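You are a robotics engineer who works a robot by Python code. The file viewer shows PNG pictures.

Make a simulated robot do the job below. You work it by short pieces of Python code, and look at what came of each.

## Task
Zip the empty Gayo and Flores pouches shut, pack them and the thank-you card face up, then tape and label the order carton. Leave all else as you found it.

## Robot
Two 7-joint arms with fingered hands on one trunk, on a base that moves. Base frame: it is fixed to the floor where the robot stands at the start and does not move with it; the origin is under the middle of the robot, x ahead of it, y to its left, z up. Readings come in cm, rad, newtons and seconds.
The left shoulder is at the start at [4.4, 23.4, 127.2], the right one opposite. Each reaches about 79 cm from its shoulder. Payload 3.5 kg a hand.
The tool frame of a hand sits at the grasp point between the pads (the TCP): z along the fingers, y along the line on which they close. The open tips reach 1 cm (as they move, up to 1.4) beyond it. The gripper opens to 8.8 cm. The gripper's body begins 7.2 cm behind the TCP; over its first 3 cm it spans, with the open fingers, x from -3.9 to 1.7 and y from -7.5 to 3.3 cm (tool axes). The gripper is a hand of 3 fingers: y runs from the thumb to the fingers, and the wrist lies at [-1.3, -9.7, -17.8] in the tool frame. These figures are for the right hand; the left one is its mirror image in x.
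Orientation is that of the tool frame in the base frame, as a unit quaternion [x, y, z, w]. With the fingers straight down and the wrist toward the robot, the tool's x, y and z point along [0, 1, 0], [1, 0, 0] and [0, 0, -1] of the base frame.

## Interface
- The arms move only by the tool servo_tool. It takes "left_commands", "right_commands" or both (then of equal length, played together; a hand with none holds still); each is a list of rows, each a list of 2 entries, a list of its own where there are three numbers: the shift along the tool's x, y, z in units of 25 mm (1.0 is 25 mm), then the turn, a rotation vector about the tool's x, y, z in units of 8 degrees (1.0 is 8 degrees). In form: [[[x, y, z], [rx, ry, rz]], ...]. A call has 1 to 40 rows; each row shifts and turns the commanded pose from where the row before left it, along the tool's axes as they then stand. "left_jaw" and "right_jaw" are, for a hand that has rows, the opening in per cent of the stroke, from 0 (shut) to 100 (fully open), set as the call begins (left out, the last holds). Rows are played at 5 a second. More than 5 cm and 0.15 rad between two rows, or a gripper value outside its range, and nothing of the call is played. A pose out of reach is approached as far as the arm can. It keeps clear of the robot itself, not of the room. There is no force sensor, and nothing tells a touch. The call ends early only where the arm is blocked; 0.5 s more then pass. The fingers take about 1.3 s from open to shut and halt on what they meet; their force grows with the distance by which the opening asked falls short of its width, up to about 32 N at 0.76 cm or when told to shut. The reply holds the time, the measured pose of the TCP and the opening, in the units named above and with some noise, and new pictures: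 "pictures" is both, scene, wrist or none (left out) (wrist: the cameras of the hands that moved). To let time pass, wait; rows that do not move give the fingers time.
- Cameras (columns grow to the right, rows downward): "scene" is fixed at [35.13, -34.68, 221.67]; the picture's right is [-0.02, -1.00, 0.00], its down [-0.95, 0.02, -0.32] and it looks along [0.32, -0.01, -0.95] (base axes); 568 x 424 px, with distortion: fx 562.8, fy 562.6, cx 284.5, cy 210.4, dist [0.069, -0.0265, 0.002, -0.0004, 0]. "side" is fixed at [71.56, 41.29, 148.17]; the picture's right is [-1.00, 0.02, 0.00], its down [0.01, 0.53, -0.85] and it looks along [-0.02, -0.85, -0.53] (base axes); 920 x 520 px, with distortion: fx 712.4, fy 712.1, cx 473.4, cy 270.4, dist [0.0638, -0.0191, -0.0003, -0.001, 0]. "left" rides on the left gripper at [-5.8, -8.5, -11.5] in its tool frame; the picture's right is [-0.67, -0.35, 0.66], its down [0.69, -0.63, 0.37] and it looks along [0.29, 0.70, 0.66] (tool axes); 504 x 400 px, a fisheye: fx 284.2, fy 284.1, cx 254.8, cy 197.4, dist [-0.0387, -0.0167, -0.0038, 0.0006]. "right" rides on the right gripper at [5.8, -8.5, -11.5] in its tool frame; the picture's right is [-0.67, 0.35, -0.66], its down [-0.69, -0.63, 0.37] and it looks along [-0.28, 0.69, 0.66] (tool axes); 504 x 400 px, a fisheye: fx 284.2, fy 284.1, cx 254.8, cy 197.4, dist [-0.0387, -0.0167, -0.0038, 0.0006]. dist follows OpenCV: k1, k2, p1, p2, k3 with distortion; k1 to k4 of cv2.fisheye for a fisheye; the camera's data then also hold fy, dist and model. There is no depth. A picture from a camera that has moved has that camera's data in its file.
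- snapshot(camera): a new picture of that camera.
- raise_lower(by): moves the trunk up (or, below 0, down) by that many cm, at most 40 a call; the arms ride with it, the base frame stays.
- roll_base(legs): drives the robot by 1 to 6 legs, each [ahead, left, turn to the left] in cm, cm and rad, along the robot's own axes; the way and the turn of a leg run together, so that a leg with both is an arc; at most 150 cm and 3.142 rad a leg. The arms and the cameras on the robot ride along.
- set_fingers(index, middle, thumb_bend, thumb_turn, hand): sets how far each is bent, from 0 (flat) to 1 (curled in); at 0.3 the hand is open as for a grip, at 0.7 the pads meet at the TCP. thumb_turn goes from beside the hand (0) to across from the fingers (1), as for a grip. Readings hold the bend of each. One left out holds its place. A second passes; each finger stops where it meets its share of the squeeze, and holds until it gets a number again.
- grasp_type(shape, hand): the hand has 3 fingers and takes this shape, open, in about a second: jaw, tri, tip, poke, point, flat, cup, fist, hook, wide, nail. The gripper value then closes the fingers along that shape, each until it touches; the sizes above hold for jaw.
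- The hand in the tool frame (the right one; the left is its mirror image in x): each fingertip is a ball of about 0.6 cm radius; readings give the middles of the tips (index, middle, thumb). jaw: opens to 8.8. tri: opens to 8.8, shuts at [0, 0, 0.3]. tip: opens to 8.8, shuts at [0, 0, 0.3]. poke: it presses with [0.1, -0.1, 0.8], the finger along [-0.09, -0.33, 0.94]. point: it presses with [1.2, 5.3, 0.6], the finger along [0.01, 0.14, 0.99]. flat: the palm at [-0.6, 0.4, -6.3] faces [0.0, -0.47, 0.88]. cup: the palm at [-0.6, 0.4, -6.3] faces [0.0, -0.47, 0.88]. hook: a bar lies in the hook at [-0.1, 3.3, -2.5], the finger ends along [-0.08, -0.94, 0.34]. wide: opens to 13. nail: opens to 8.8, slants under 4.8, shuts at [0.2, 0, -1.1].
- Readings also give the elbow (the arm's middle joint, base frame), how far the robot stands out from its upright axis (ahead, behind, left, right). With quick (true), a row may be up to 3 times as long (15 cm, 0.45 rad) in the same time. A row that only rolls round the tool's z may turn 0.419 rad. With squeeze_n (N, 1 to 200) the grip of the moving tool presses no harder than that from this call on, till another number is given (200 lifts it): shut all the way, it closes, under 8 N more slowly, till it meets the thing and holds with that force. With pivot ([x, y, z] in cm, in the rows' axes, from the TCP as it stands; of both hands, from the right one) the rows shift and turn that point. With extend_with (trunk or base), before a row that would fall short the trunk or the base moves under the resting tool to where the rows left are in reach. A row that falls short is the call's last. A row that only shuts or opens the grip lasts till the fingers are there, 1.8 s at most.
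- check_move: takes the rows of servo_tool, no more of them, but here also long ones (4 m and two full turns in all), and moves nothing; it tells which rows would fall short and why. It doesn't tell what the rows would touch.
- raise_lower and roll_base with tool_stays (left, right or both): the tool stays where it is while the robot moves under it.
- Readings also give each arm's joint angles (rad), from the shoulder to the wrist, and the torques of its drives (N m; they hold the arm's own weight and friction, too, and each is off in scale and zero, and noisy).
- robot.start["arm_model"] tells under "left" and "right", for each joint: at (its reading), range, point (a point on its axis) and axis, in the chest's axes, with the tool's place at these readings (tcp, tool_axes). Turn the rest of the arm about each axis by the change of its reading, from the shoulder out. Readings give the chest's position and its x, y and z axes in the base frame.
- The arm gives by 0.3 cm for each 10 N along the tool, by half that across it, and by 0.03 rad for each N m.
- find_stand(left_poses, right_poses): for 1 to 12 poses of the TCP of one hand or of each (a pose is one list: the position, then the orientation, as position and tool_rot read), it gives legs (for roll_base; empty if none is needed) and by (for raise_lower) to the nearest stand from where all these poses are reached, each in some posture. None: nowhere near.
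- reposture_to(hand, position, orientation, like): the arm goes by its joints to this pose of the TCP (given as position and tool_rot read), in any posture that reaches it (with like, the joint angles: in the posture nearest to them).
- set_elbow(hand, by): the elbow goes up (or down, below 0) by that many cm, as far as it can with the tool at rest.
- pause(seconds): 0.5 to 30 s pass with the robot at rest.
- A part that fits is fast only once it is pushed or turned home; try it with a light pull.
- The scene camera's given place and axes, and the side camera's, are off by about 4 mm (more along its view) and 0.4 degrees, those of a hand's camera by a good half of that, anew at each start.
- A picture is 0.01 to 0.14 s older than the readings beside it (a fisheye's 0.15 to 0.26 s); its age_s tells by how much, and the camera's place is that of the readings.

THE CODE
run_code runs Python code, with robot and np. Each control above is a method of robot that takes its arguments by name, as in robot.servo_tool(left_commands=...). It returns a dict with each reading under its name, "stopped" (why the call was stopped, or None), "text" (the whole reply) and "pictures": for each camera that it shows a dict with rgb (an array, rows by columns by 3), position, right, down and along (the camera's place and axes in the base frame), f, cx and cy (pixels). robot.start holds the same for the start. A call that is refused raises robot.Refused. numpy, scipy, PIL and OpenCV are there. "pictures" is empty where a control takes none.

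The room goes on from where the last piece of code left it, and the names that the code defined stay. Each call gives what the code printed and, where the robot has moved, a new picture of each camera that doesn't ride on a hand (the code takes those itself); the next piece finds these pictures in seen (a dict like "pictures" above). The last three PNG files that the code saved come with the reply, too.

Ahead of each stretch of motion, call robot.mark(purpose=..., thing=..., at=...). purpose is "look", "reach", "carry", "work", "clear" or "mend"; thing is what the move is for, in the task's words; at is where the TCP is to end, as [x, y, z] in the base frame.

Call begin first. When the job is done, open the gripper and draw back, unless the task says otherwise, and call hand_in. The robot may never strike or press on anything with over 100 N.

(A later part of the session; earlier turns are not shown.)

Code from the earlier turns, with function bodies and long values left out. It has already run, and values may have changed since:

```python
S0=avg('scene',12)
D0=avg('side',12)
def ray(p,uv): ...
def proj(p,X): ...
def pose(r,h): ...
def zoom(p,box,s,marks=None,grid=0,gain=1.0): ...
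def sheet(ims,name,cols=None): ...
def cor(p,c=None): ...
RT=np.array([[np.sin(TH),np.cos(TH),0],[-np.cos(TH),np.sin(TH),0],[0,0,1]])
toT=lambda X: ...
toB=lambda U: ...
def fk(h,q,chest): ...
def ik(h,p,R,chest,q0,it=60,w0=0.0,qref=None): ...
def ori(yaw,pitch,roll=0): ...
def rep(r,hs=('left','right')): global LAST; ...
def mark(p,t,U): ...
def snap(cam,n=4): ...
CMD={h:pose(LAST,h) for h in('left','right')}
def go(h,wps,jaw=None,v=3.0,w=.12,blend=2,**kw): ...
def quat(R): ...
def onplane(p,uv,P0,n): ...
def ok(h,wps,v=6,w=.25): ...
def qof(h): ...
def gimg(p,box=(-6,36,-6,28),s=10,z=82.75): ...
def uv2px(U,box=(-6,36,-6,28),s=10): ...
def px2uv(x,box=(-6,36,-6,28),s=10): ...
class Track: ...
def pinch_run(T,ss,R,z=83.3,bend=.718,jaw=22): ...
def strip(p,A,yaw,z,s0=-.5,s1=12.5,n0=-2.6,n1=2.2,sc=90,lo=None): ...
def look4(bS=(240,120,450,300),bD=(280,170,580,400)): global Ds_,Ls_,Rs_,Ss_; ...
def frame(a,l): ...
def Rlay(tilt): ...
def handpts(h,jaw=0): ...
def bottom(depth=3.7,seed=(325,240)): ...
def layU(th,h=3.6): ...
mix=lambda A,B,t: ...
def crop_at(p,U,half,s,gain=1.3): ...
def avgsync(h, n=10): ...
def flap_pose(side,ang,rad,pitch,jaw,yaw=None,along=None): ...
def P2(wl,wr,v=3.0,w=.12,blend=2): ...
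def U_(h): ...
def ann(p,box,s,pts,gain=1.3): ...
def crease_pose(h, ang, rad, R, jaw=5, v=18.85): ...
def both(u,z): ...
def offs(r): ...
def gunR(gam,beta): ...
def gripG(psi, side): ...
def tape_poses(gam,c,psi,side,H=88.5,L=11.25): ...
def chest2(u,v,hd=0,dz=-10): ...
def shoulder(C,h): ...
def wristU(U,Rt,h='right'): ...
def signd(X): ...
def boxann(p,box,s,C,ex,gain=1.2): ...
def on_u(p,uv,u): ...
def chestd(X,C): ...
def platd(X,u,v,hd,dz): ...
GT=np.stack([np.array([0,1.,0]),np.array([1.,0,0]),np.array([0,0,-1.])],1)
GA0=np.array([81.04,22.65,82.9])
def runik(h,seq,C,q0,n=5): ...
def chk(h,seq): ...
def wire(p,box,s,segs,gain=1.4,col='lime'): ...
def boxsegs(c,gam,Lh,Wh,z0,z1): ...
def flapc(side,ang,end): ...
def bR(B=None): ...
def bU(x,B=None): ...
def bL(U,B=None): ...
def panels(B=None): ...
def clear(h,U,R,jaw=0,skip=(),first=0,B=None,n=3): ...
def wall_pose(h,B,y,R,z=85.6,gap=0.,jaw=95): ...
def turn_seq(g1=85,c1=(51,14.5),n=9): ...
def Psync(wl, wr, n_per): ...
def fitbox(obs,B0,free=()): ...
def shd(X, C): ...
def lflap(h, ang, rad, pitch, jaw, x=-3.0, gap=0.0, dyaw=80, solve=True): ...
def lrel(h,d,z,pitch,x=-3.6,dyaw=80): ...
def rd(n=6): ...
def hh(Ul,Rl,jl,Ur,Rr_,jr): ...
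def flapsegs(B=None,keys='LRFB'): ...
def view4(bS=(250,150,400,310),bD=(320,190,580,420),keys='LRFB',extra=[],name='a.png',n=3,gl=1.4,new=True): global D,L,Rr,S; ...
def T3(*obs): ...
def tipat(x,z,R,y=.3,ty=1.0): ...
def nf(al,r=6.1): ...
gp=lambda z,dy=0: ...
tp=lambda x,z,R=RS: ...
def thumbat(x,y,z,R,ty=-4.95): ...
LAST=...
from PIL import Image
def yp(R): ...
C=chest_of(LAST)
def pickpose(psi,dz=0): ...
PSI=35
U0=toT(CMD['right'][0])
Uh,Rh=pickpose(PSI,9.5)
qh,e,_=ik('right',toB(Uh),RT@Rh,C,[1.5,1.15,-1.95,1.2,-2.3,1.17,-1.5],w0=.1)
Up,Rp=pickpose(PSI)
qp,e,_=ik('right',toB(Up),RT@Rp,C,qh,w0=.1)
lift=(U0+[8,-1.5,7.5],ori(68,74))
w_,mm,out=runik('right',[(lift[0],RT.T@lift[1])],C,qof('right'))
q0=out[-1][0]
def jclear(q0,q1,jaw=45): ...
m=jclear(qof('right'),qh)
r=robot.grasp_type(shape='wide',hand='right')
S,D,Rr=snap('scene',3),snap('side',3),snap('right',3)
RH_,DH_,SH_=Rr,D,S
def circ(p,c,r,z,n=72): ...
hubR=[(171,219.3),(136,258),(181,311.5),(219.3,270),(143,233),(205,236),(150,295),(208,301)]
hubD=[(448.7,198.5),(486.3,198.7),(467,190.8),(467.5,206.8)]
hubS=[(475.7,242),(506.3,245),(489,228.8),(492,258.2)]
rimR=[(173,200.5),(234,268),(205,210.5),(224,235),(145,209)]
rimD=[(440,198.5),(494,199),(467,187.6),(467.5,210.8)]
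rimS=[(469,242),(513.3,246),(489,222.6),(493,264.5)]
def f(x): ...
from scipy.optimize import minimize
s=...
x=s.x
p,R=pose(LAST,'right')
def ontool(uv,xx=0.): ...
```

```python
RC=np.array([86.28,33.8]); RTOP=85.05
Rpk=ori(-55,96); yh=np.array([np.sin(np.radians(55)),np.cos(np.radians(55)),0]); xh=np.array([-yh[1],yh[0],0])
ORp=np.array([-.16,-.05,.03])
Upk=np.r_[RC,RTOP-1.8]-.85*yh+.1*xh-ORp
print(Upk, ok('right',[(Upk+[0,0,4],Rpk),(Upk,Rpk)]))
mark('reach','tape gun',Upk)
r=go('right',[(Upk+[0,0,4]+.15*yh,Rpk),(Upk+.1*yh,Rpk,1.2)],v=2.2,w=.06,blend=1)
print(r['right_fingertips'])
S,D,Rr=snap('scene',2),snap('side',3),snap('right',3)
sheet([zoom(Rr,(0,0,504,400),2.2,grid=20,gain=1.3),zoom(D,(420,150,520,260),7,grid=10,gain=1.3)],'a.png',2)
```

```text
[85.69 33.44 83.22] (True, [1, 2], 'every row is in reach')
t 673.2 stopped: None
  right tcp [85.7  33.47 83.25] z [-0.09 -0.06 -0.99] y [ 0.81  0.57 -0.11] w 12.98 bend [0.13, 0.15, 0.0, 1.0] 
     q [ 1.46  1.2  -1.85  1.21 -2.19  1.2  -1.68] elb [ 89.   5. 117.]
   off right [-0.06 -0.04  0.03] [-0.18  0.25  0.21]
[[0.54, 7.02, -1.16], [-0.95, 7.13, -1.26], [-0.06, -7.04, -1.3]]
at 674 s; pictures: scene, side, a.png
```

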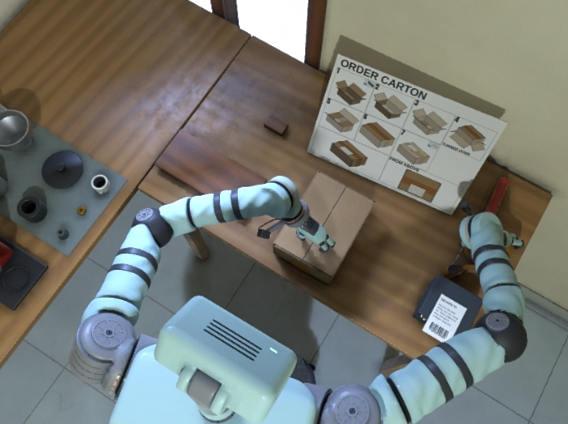

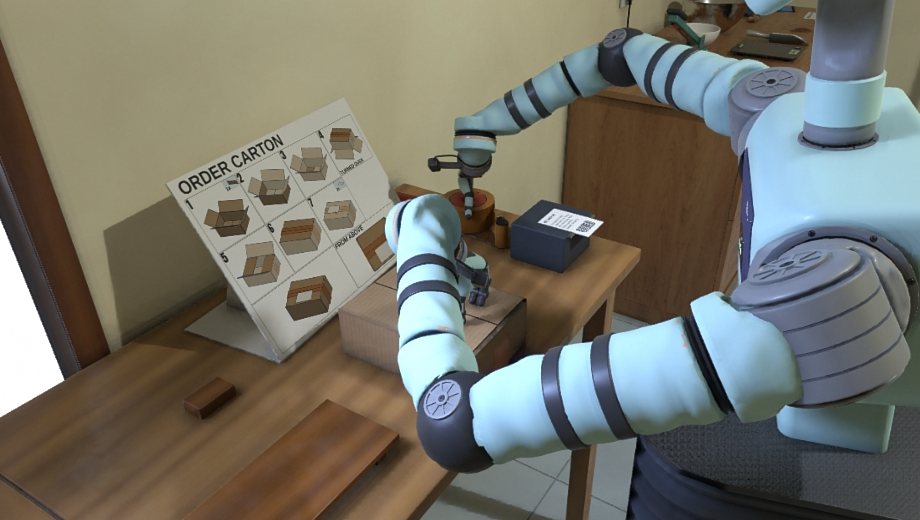

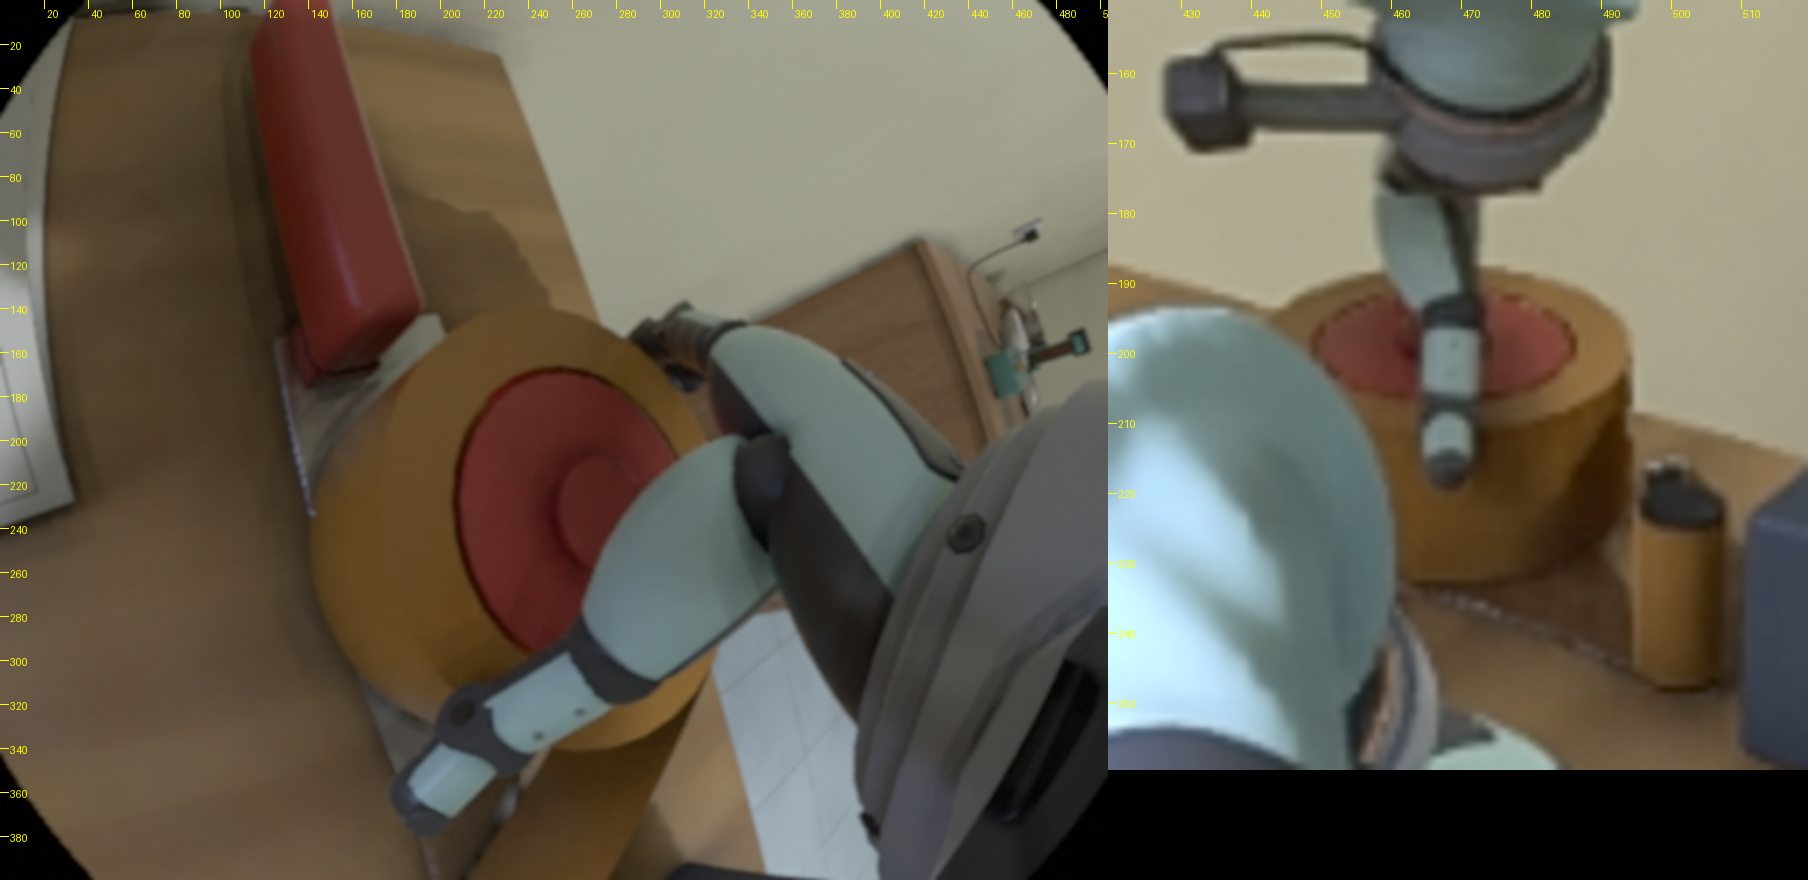

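```python
RP_,DP_,SP_=Rr,D,S; LP_=LAST
print([k for k in LAST if 'torq' in k]); TQ0=np.array(LAST[[k for k in LAST if 'torq' in k and 'right' in k][0]]); print(TQ0)
r=robot.servo_tool(right_commands=[[[0,0,0],[0,0,0]]],right_jaw=0,squeeze_n=200); rep(r,('right',)); print(r['right_fingertips']); print(r['text'][-400:])
S,D,Rr=snap('scene',2),snap('side',3),snap('right',3)
sheet([zoom(Rr,(0,0,504,400),2.2,grid=20,gain=1.3),zoom(D,(420,150,520,260),7,grid=10,gain=1.3)],'b.png',2)
```

```text
['left_joint torques', 'right_joint torques']
[12.33  6.2   3.7  -1.76 -0.28 -0.11  0.09]
t 677.6 stopped: None
  right tcp [85.73 33.48 83.26] z [-0.09 -0.06 -0.99] y [ 0.81  0.57 -0.11] w 12.4 bend [0.14, 0.22, 0.0, 1.0] 
     q [ 1.46  1.2  -1.85  1.21 -2.19  1.2  -1.68] elb [ 89.   5. 117.]
[[0.54, 7.02, -1.16], [-0.92, 6.24, -0.3], [-0.06, -7.04, -1.3]]
.4, 5.55, 4.0, -1.48, -0.03, -0.01, 0.03]
right_elbow: [44.25, -74.3, 116.88]
right joints allow a turn about the tool's z of: [0.698, -0.873]
trunk travel left (down, up): [-23.0, 22.4]
robot x, y, heading: [30.61, -22.6, -0.296]
stands out: [61.3, 26.3, 33.7, 57.6]
chest position: [32.06, -23.21, 115.36]
chest axes: [[0.9469, -0.2911, -0.1367], [0.294, 0.9558, 0.0014], [0.1303, -0.0415, 0.9906]]
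at 679 s; pictures: scene, side, b.png
```

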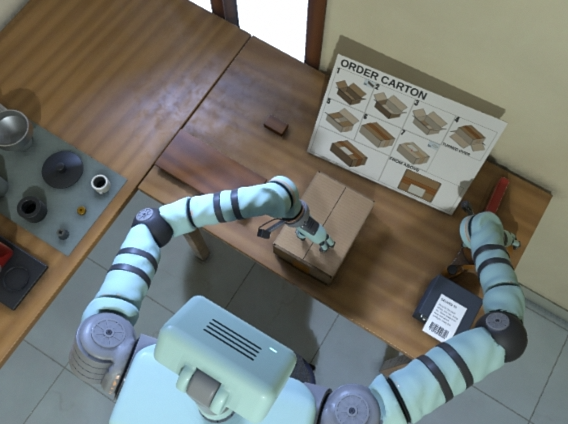

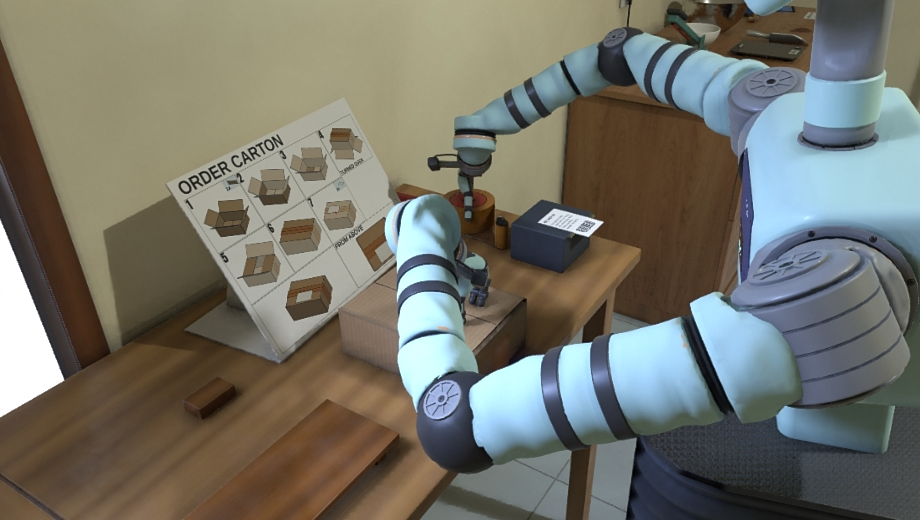

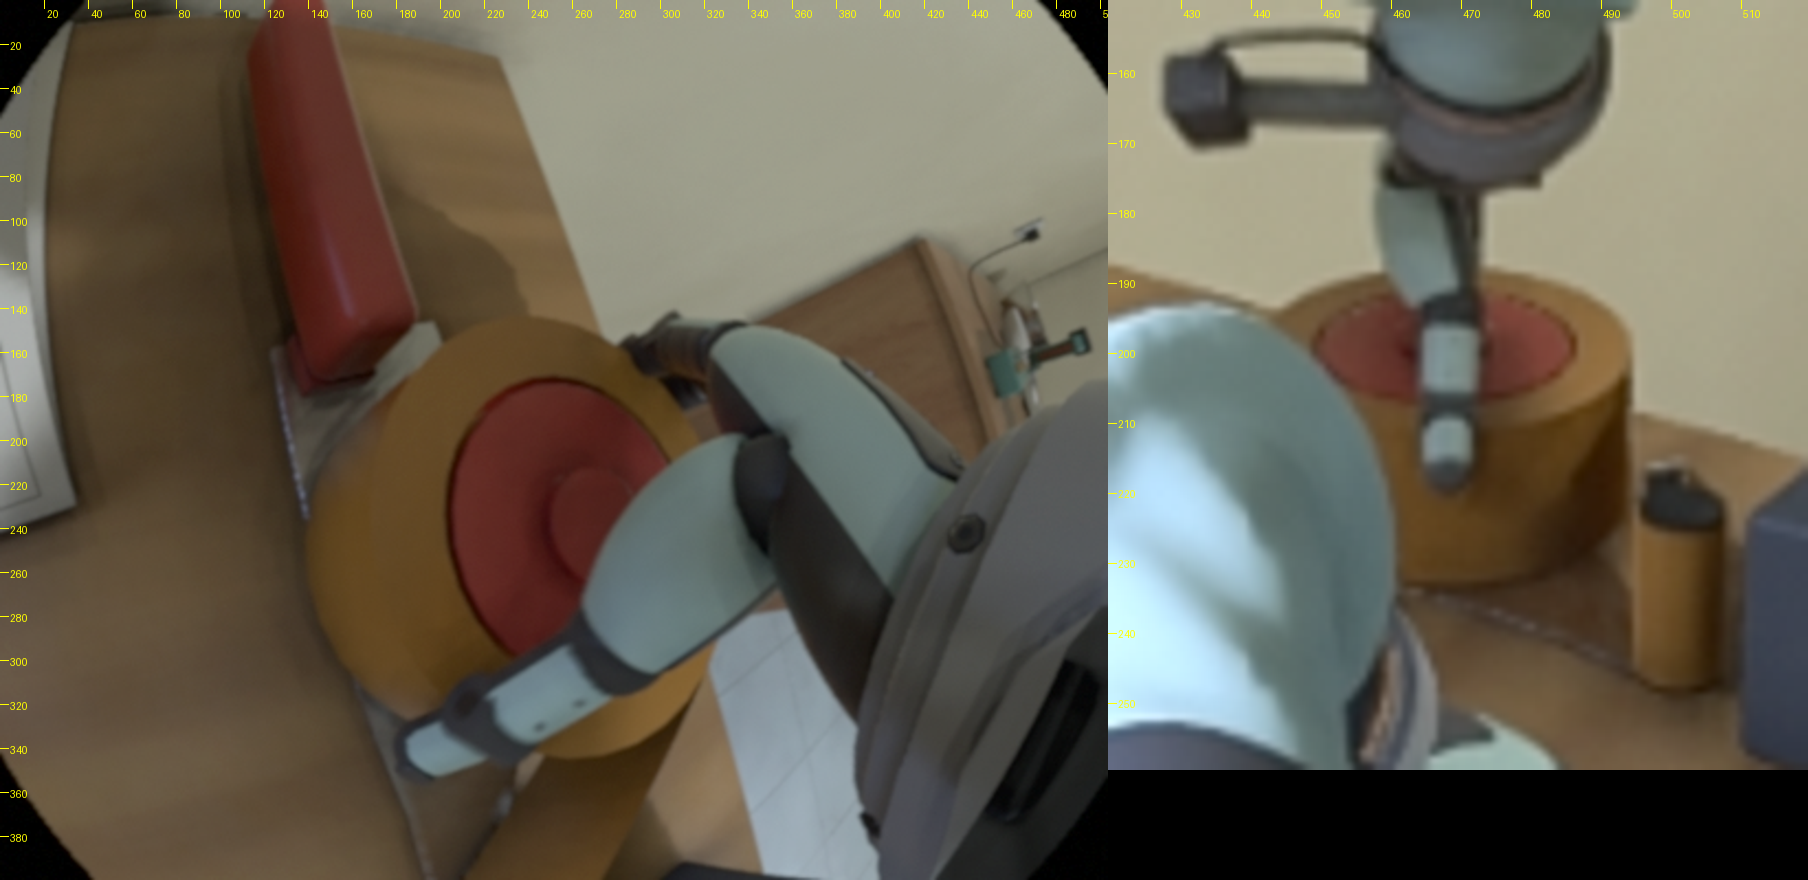

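```python
r=robot.pause(seconds=0.6); rep(r,('right',)); print(r['right_fingertips'],r['right_joint torques'])
Rr2=snap('right',2); D=snap('side',2)
sheet([zoom(Rr,(120,110,380,400),3.4,grid=20,gain=1.3),zoom(Rr2,(120,110,380,400),3.4,grid=20,gain=1.3)],'c.png',2)
```

```text
t 681.6 stopped: None
  right tcp [85.87 33.56 83.37] z [-0.08 -0.05 -1.  ] y [ 0.81  0.57 -0.1 ] w 10.96 bend [0.26, 0.26, 0.0, 1.0] 
     q [ 1.46  1.2  -1.85  1.22 -2.2   1.2  -1.67] elb [ 89.   5. 117.]
[[0.51, 5.79, -0.67], [-0.89, 5.58, -0.03], [-0.03, -5.93, -0.41]] [10.15, 3.34, 3.85, -0.32, 0.68, -0.05, -0.01]
at 682 s; pictures: scene, side, c.png
```

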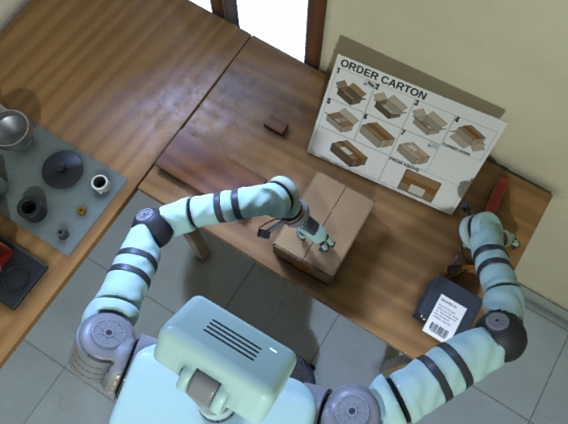

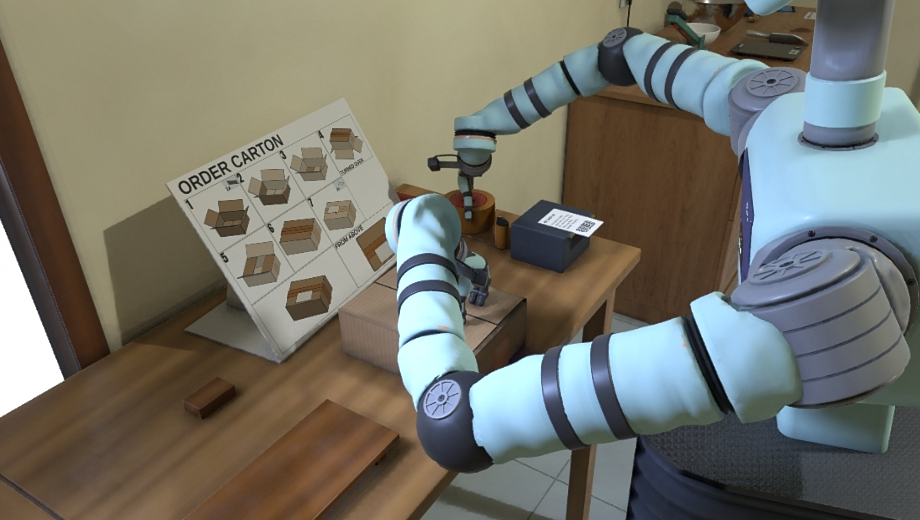

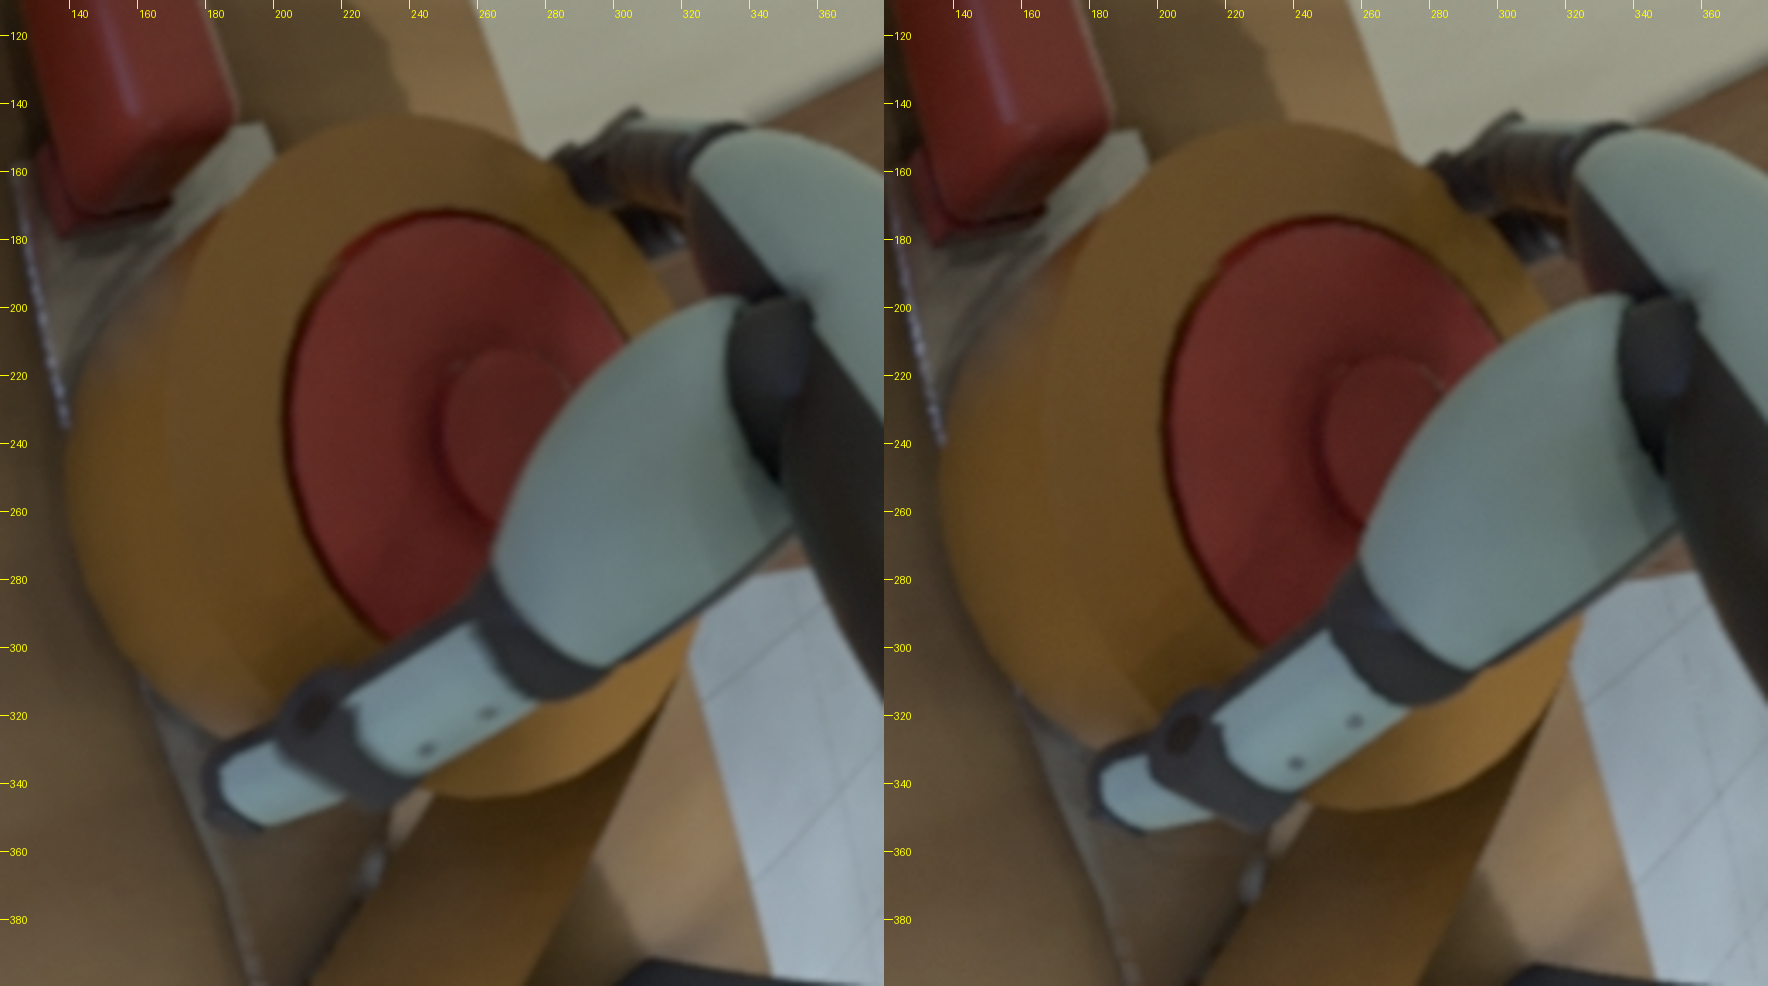

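```python
RG0=Rr2; LG0=LAST; Upk=toT(CMD['right'][0])
mark('carry','tape gun',Upk+[0,0,3])
r=go('right',[(Upk+[0,0,3],Rpk)],v=.8,blend=1); print(r['right_fingertips'],r['right_joint torques'])
Rr=snap('right',2); D=snap('side',2)
def cmp(a,b,box=(60,0,380,400),s=2.3):
    A=np.array(zoom(a,box,s,gain=1.3).convert('L')); B_=np.array(zoom(b,box,s,gain=1.3).convert('L')); return Image.fromarray(np.dstack([A,B_,B_]))
sheet([zoom(Rr,(60,0,380,400),2.3,grid=20,gain=1.3),cmp(RG0,Rr),zoom(D,(400,140,520,260),3.4,grid=10,gain=1.3)],'a.png',3)
```

```text
t 683.7 stopped: None
  right tcp [85.81 33.45 86.2 ] z [-0.09 -0.06 -0.99] y [ 0.81  0.57 -0.11] w 10.79 bend [0.27, 0.27, 0.0, 1.0] 
     q [ 1.52  1.25 -1.86  1.27 -2.19  1.26 -1.72] elb [ 90.   4. 119.]
   off right [ 0.04 -0.05 -0.02] [-0.19  0.24 -0.02]
[[0.54, 5.65, -0.47], [-0.95, 5.67, -0.03], [0.23, -5.97, -0.48]] [14.77, 6.54, 5.32, -2.54, -0.42, -0.19, 0.06]
at 684 s; pictures: scene, side, a.png
```

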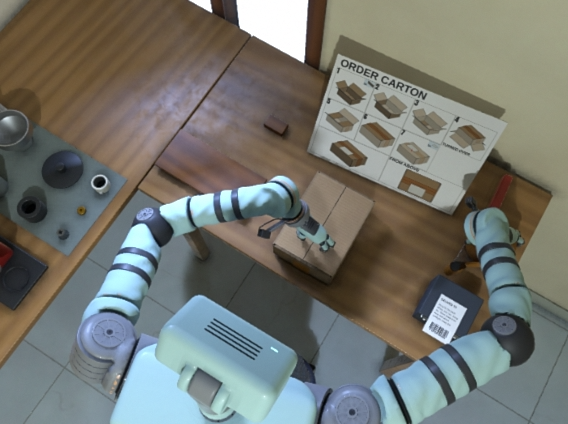

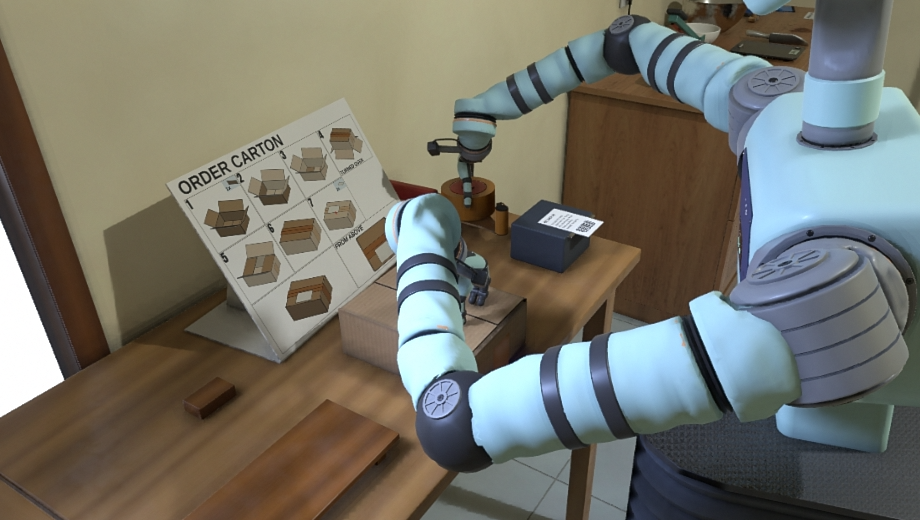

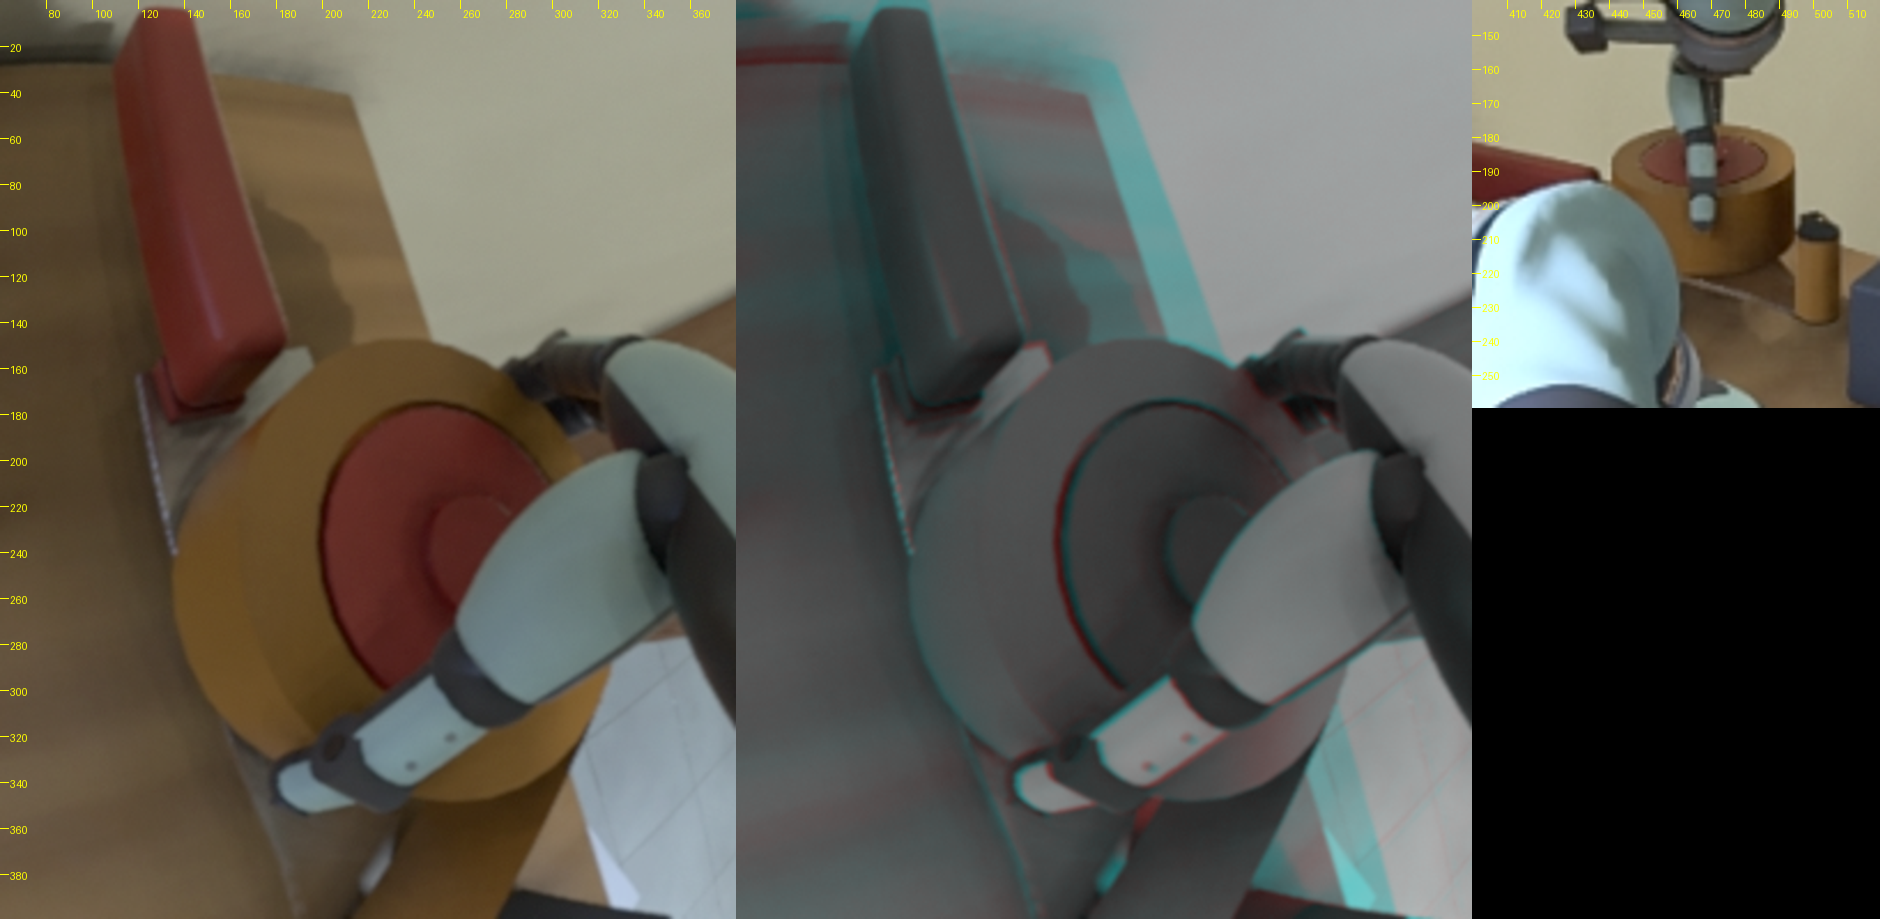

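```python
RG1=Rr; LG1=LAST; DG1=D
print('roller top',T3((S0,(453.3,269.3)),(DP_,(501,222.3))))
print('blade',T3((RH_,(192,386)),(DP_,(499,215.5))))
zz=lambda p,uv,z: onplane(p,uv,[0,0,z],np.array([0,0,1.])).round(2)
print('roller',zz(S0,(453.3,269.3),85.2),zz(DP_,(501,222.3),85.2))
print('plate corners',zz(RP_,(125,154),80.1),zz(RH_,(89,208),80.1),zz(RP_,(198,143),80.1),zz(RH_,(142.5,197),80.1))
print('plate edge',[zz(RP_,u,80.1) for u in((142,234),(162,306),(197,399))],[zz(RH_,u,80.1) for u in((102,260),(120,320),(145,386))])
print('handle near',T3((RP_,(192,138)),(RH_,(128.5,202))),'far',T3((RH_,(92,82)),(S0,(503.5,177))))
sheet([zoom(S0,(435,245,505,290),14,grid=5,gain=1.5),zoom(RH_,(110,300,230,400),7,grid=10,gain=1.6),zoom(DP_,(485,205,520,255),14,grid=5,gain=1.5),zoom(DG1,(485,192,520,242),14,grid=5,gain=1.5),zoom(RP_,(180,320,300,400),7,grid=10,gain=1.6)],'b.png',2) if False else None
o=[zoom(S0,(435,245,505,290),13,grid=5,gain=1.5),zoom(RH_,(110,310,230,400),7,grid=10,gain=1.6)]
sheet(o+[zoom(DP_,(485,205,520,255),14,grid=5,gain=1.5),zoom(RP_,(180,320,300,400),8,grid=10,gain=1.6)],'b.png',2)
```

```text
roller top (array([  7. , -32.4,  85.2]), [0.3, 0.3])
blade (array([  8.8, -34.4,  85.2]), [2.4, 0.9])
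roller [81.15 22.61 85.2 ] [81.1  22.73 85.2 ]
plate corners [81.48 40.77 80.1 ] [81.34 40.98 80.1 ] [86.96 41.17 80.1 ] [87.07 41.29 80.1 ]
plate edge [array([81.41, 35.81, 80.1 ]), array([81.25, 31.58, 80.1 ]), array([80.9 , 25.17, 80.1 ])] [array([81.37, 36.22, 80.1 ]), array([81.15, 30.88, 80.1 ]), array([80.64, 24.49, 80.1 ])]
handle near (array([ 23.9, -35.2,  84.3]), [1.4, 0.9]) far (array([ 35.5, -33. ,  85.3]), [2.4, 1.0])
at 684 s; pictures: b.png
```

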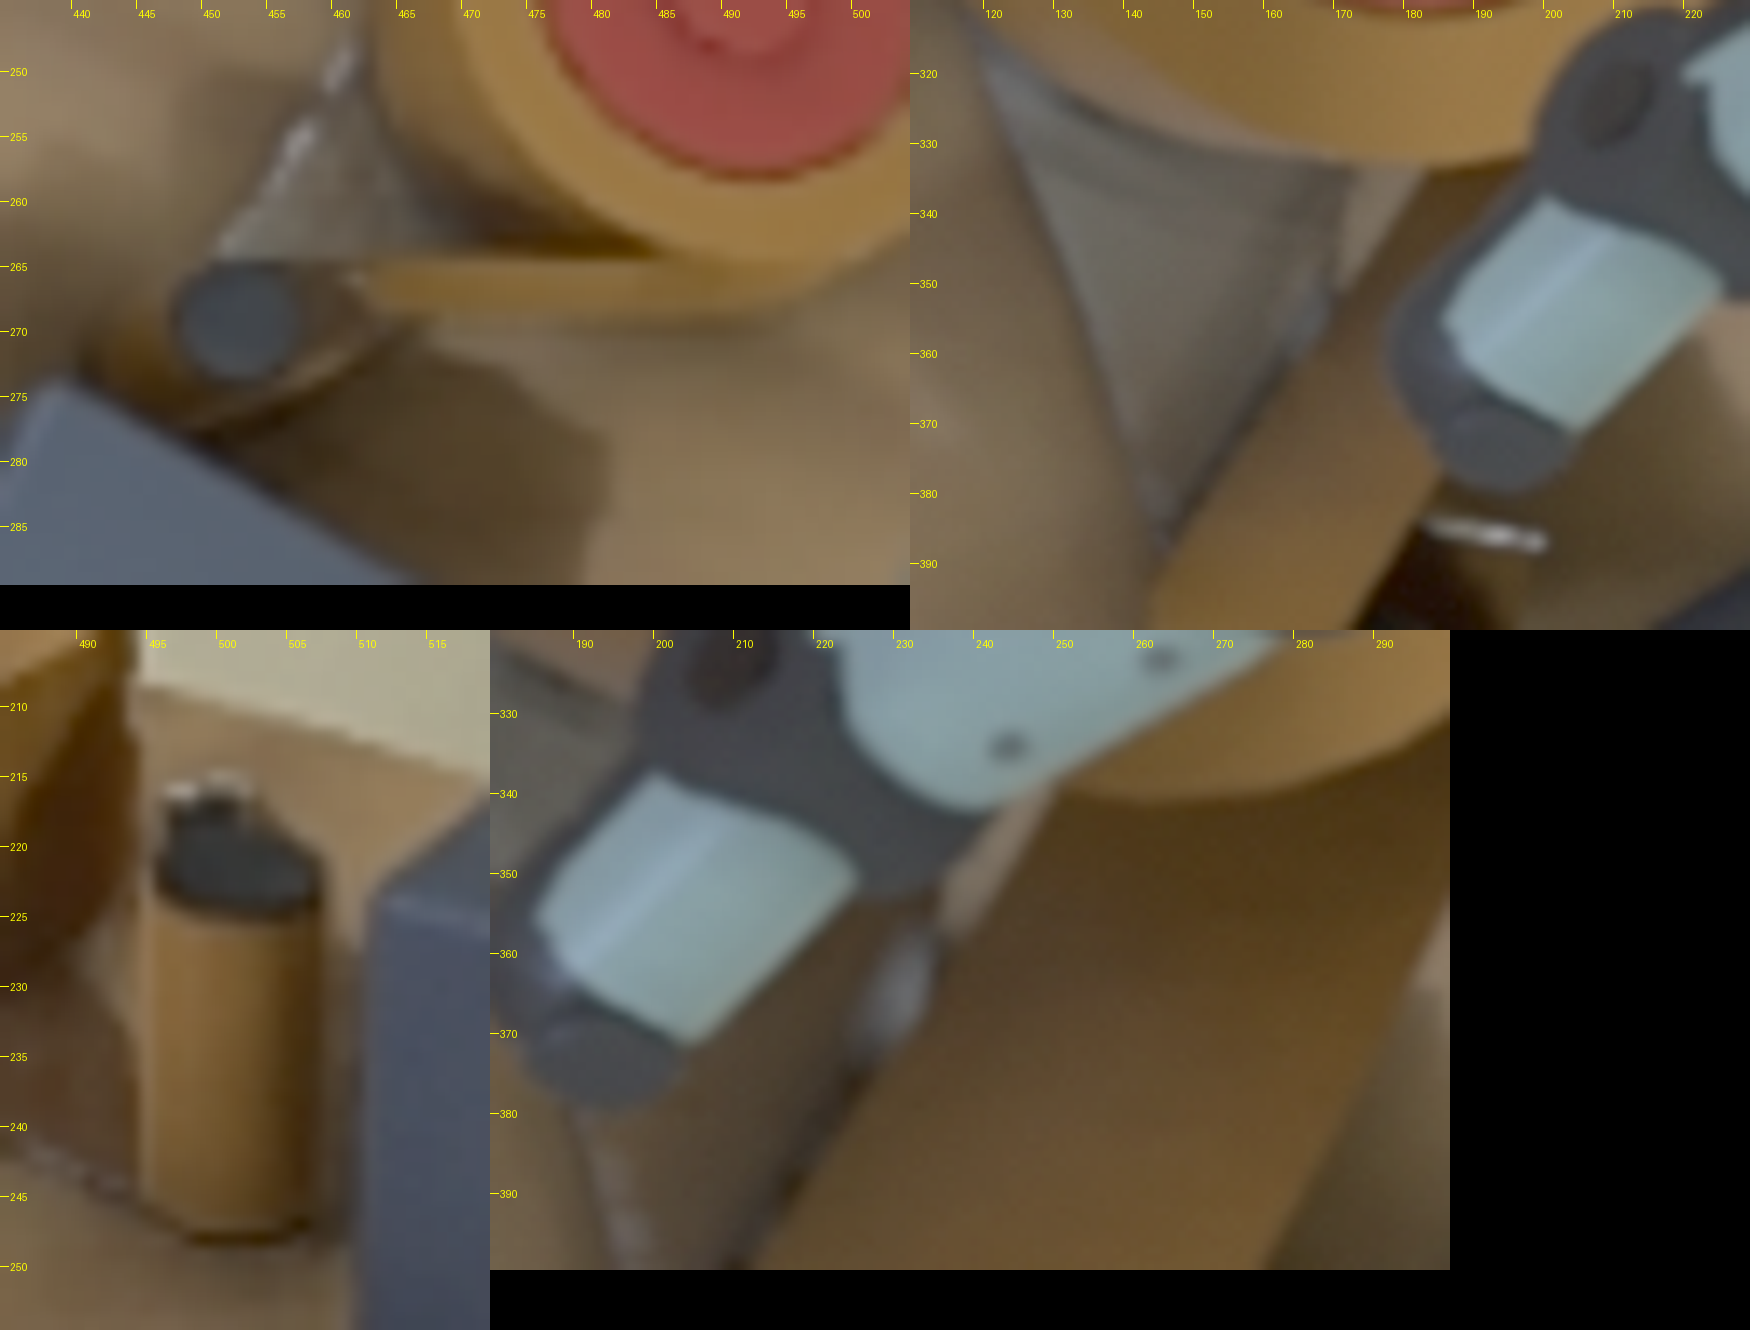

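```python
GA0=np.array([81.1,22.67,82.7]); GC=np.array([11.13,5.18,0]); toG=lambda U:(np.array(U)-GA0)@GT
print('blade',[toG(zz(RH_,u,85.2)).round(2) for u in((182,384.5),(200.5,387))],[toG(zz(DP_,u,85.2)).round(2) for u in((495.7,216.2),(502.3,215.5))],toG(zz(S0,(461.3,266),85.2)).round(2))
print('handle',toG(bU([23.9,-35.2,84.3])).round(1),toG(bU([35.5,-33,85.3])).round(1),[toG(zz(S0,u,84.4)).round(2) for u in((483.5,219),(492,220.5),(499.5,177.5),(508,180))])
def gun_segs():
    t=np.linspace(0,2*np.pi,41); o=[]
    for cc,rad,cs in((GC,5.3,(-2.35,2.4)),(GC,3.7,(-2.35,)),(np.zeros(3),1.15,(-2.45,2.45))):
        for c_ in cs: o+=list(np.c_[cc[0]+rad*np.cos(t),cc[1]+rad*np.sin(t),np.full(41,c_)])[::(1 if rad>2 else 3)]
    for a_,b_ in(([18.2,.3,2.6],[18.55,5.9,2.6]),([18.2,.3,2.6],[1.8,-.4,2.6]),([1.3,2.3,-2.45],[1.3,2.3,2.45])):
        o+=list(np.linspace(a_,b_,14))
    return np.array(o)
GS=gun_segs()
def gmarks(p,A,G): return np.array([proj(cor(p),toB(A+G@x)) for x in GS])
sheet([zoom(RP_,(60,0,380,400),2.6,marks=gmarks(RP_,GA0,GT),grid=20,gain=1.3),zoom(S0,(435,165,525,290),8,marks=gmarks(S0,GA0,GT),grid=10,gain=1.3)],'c.png',2)
```

```text
blade [array([ 2.52,  1.16, -2.5 ]), array([ 1.59,  2.46, -2.5 ])] [array([ 2.18,  1.62, -2.5 ]), array([ 1.25,  2.54, -2.5 ])] [ 1.72  1.34 -2.5 ]
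handle [16.9  2.7 -1.6] [28.5  0.4 -2.6] [array([15.99,  0.87, -1.7 ]), array([16.75,  2.85, -1.7 ]), array([28.47, -0.51, -1.7 ]), array([28.97,  1.63, -1.7 ])]
at 684 s; pictures: c.png
```

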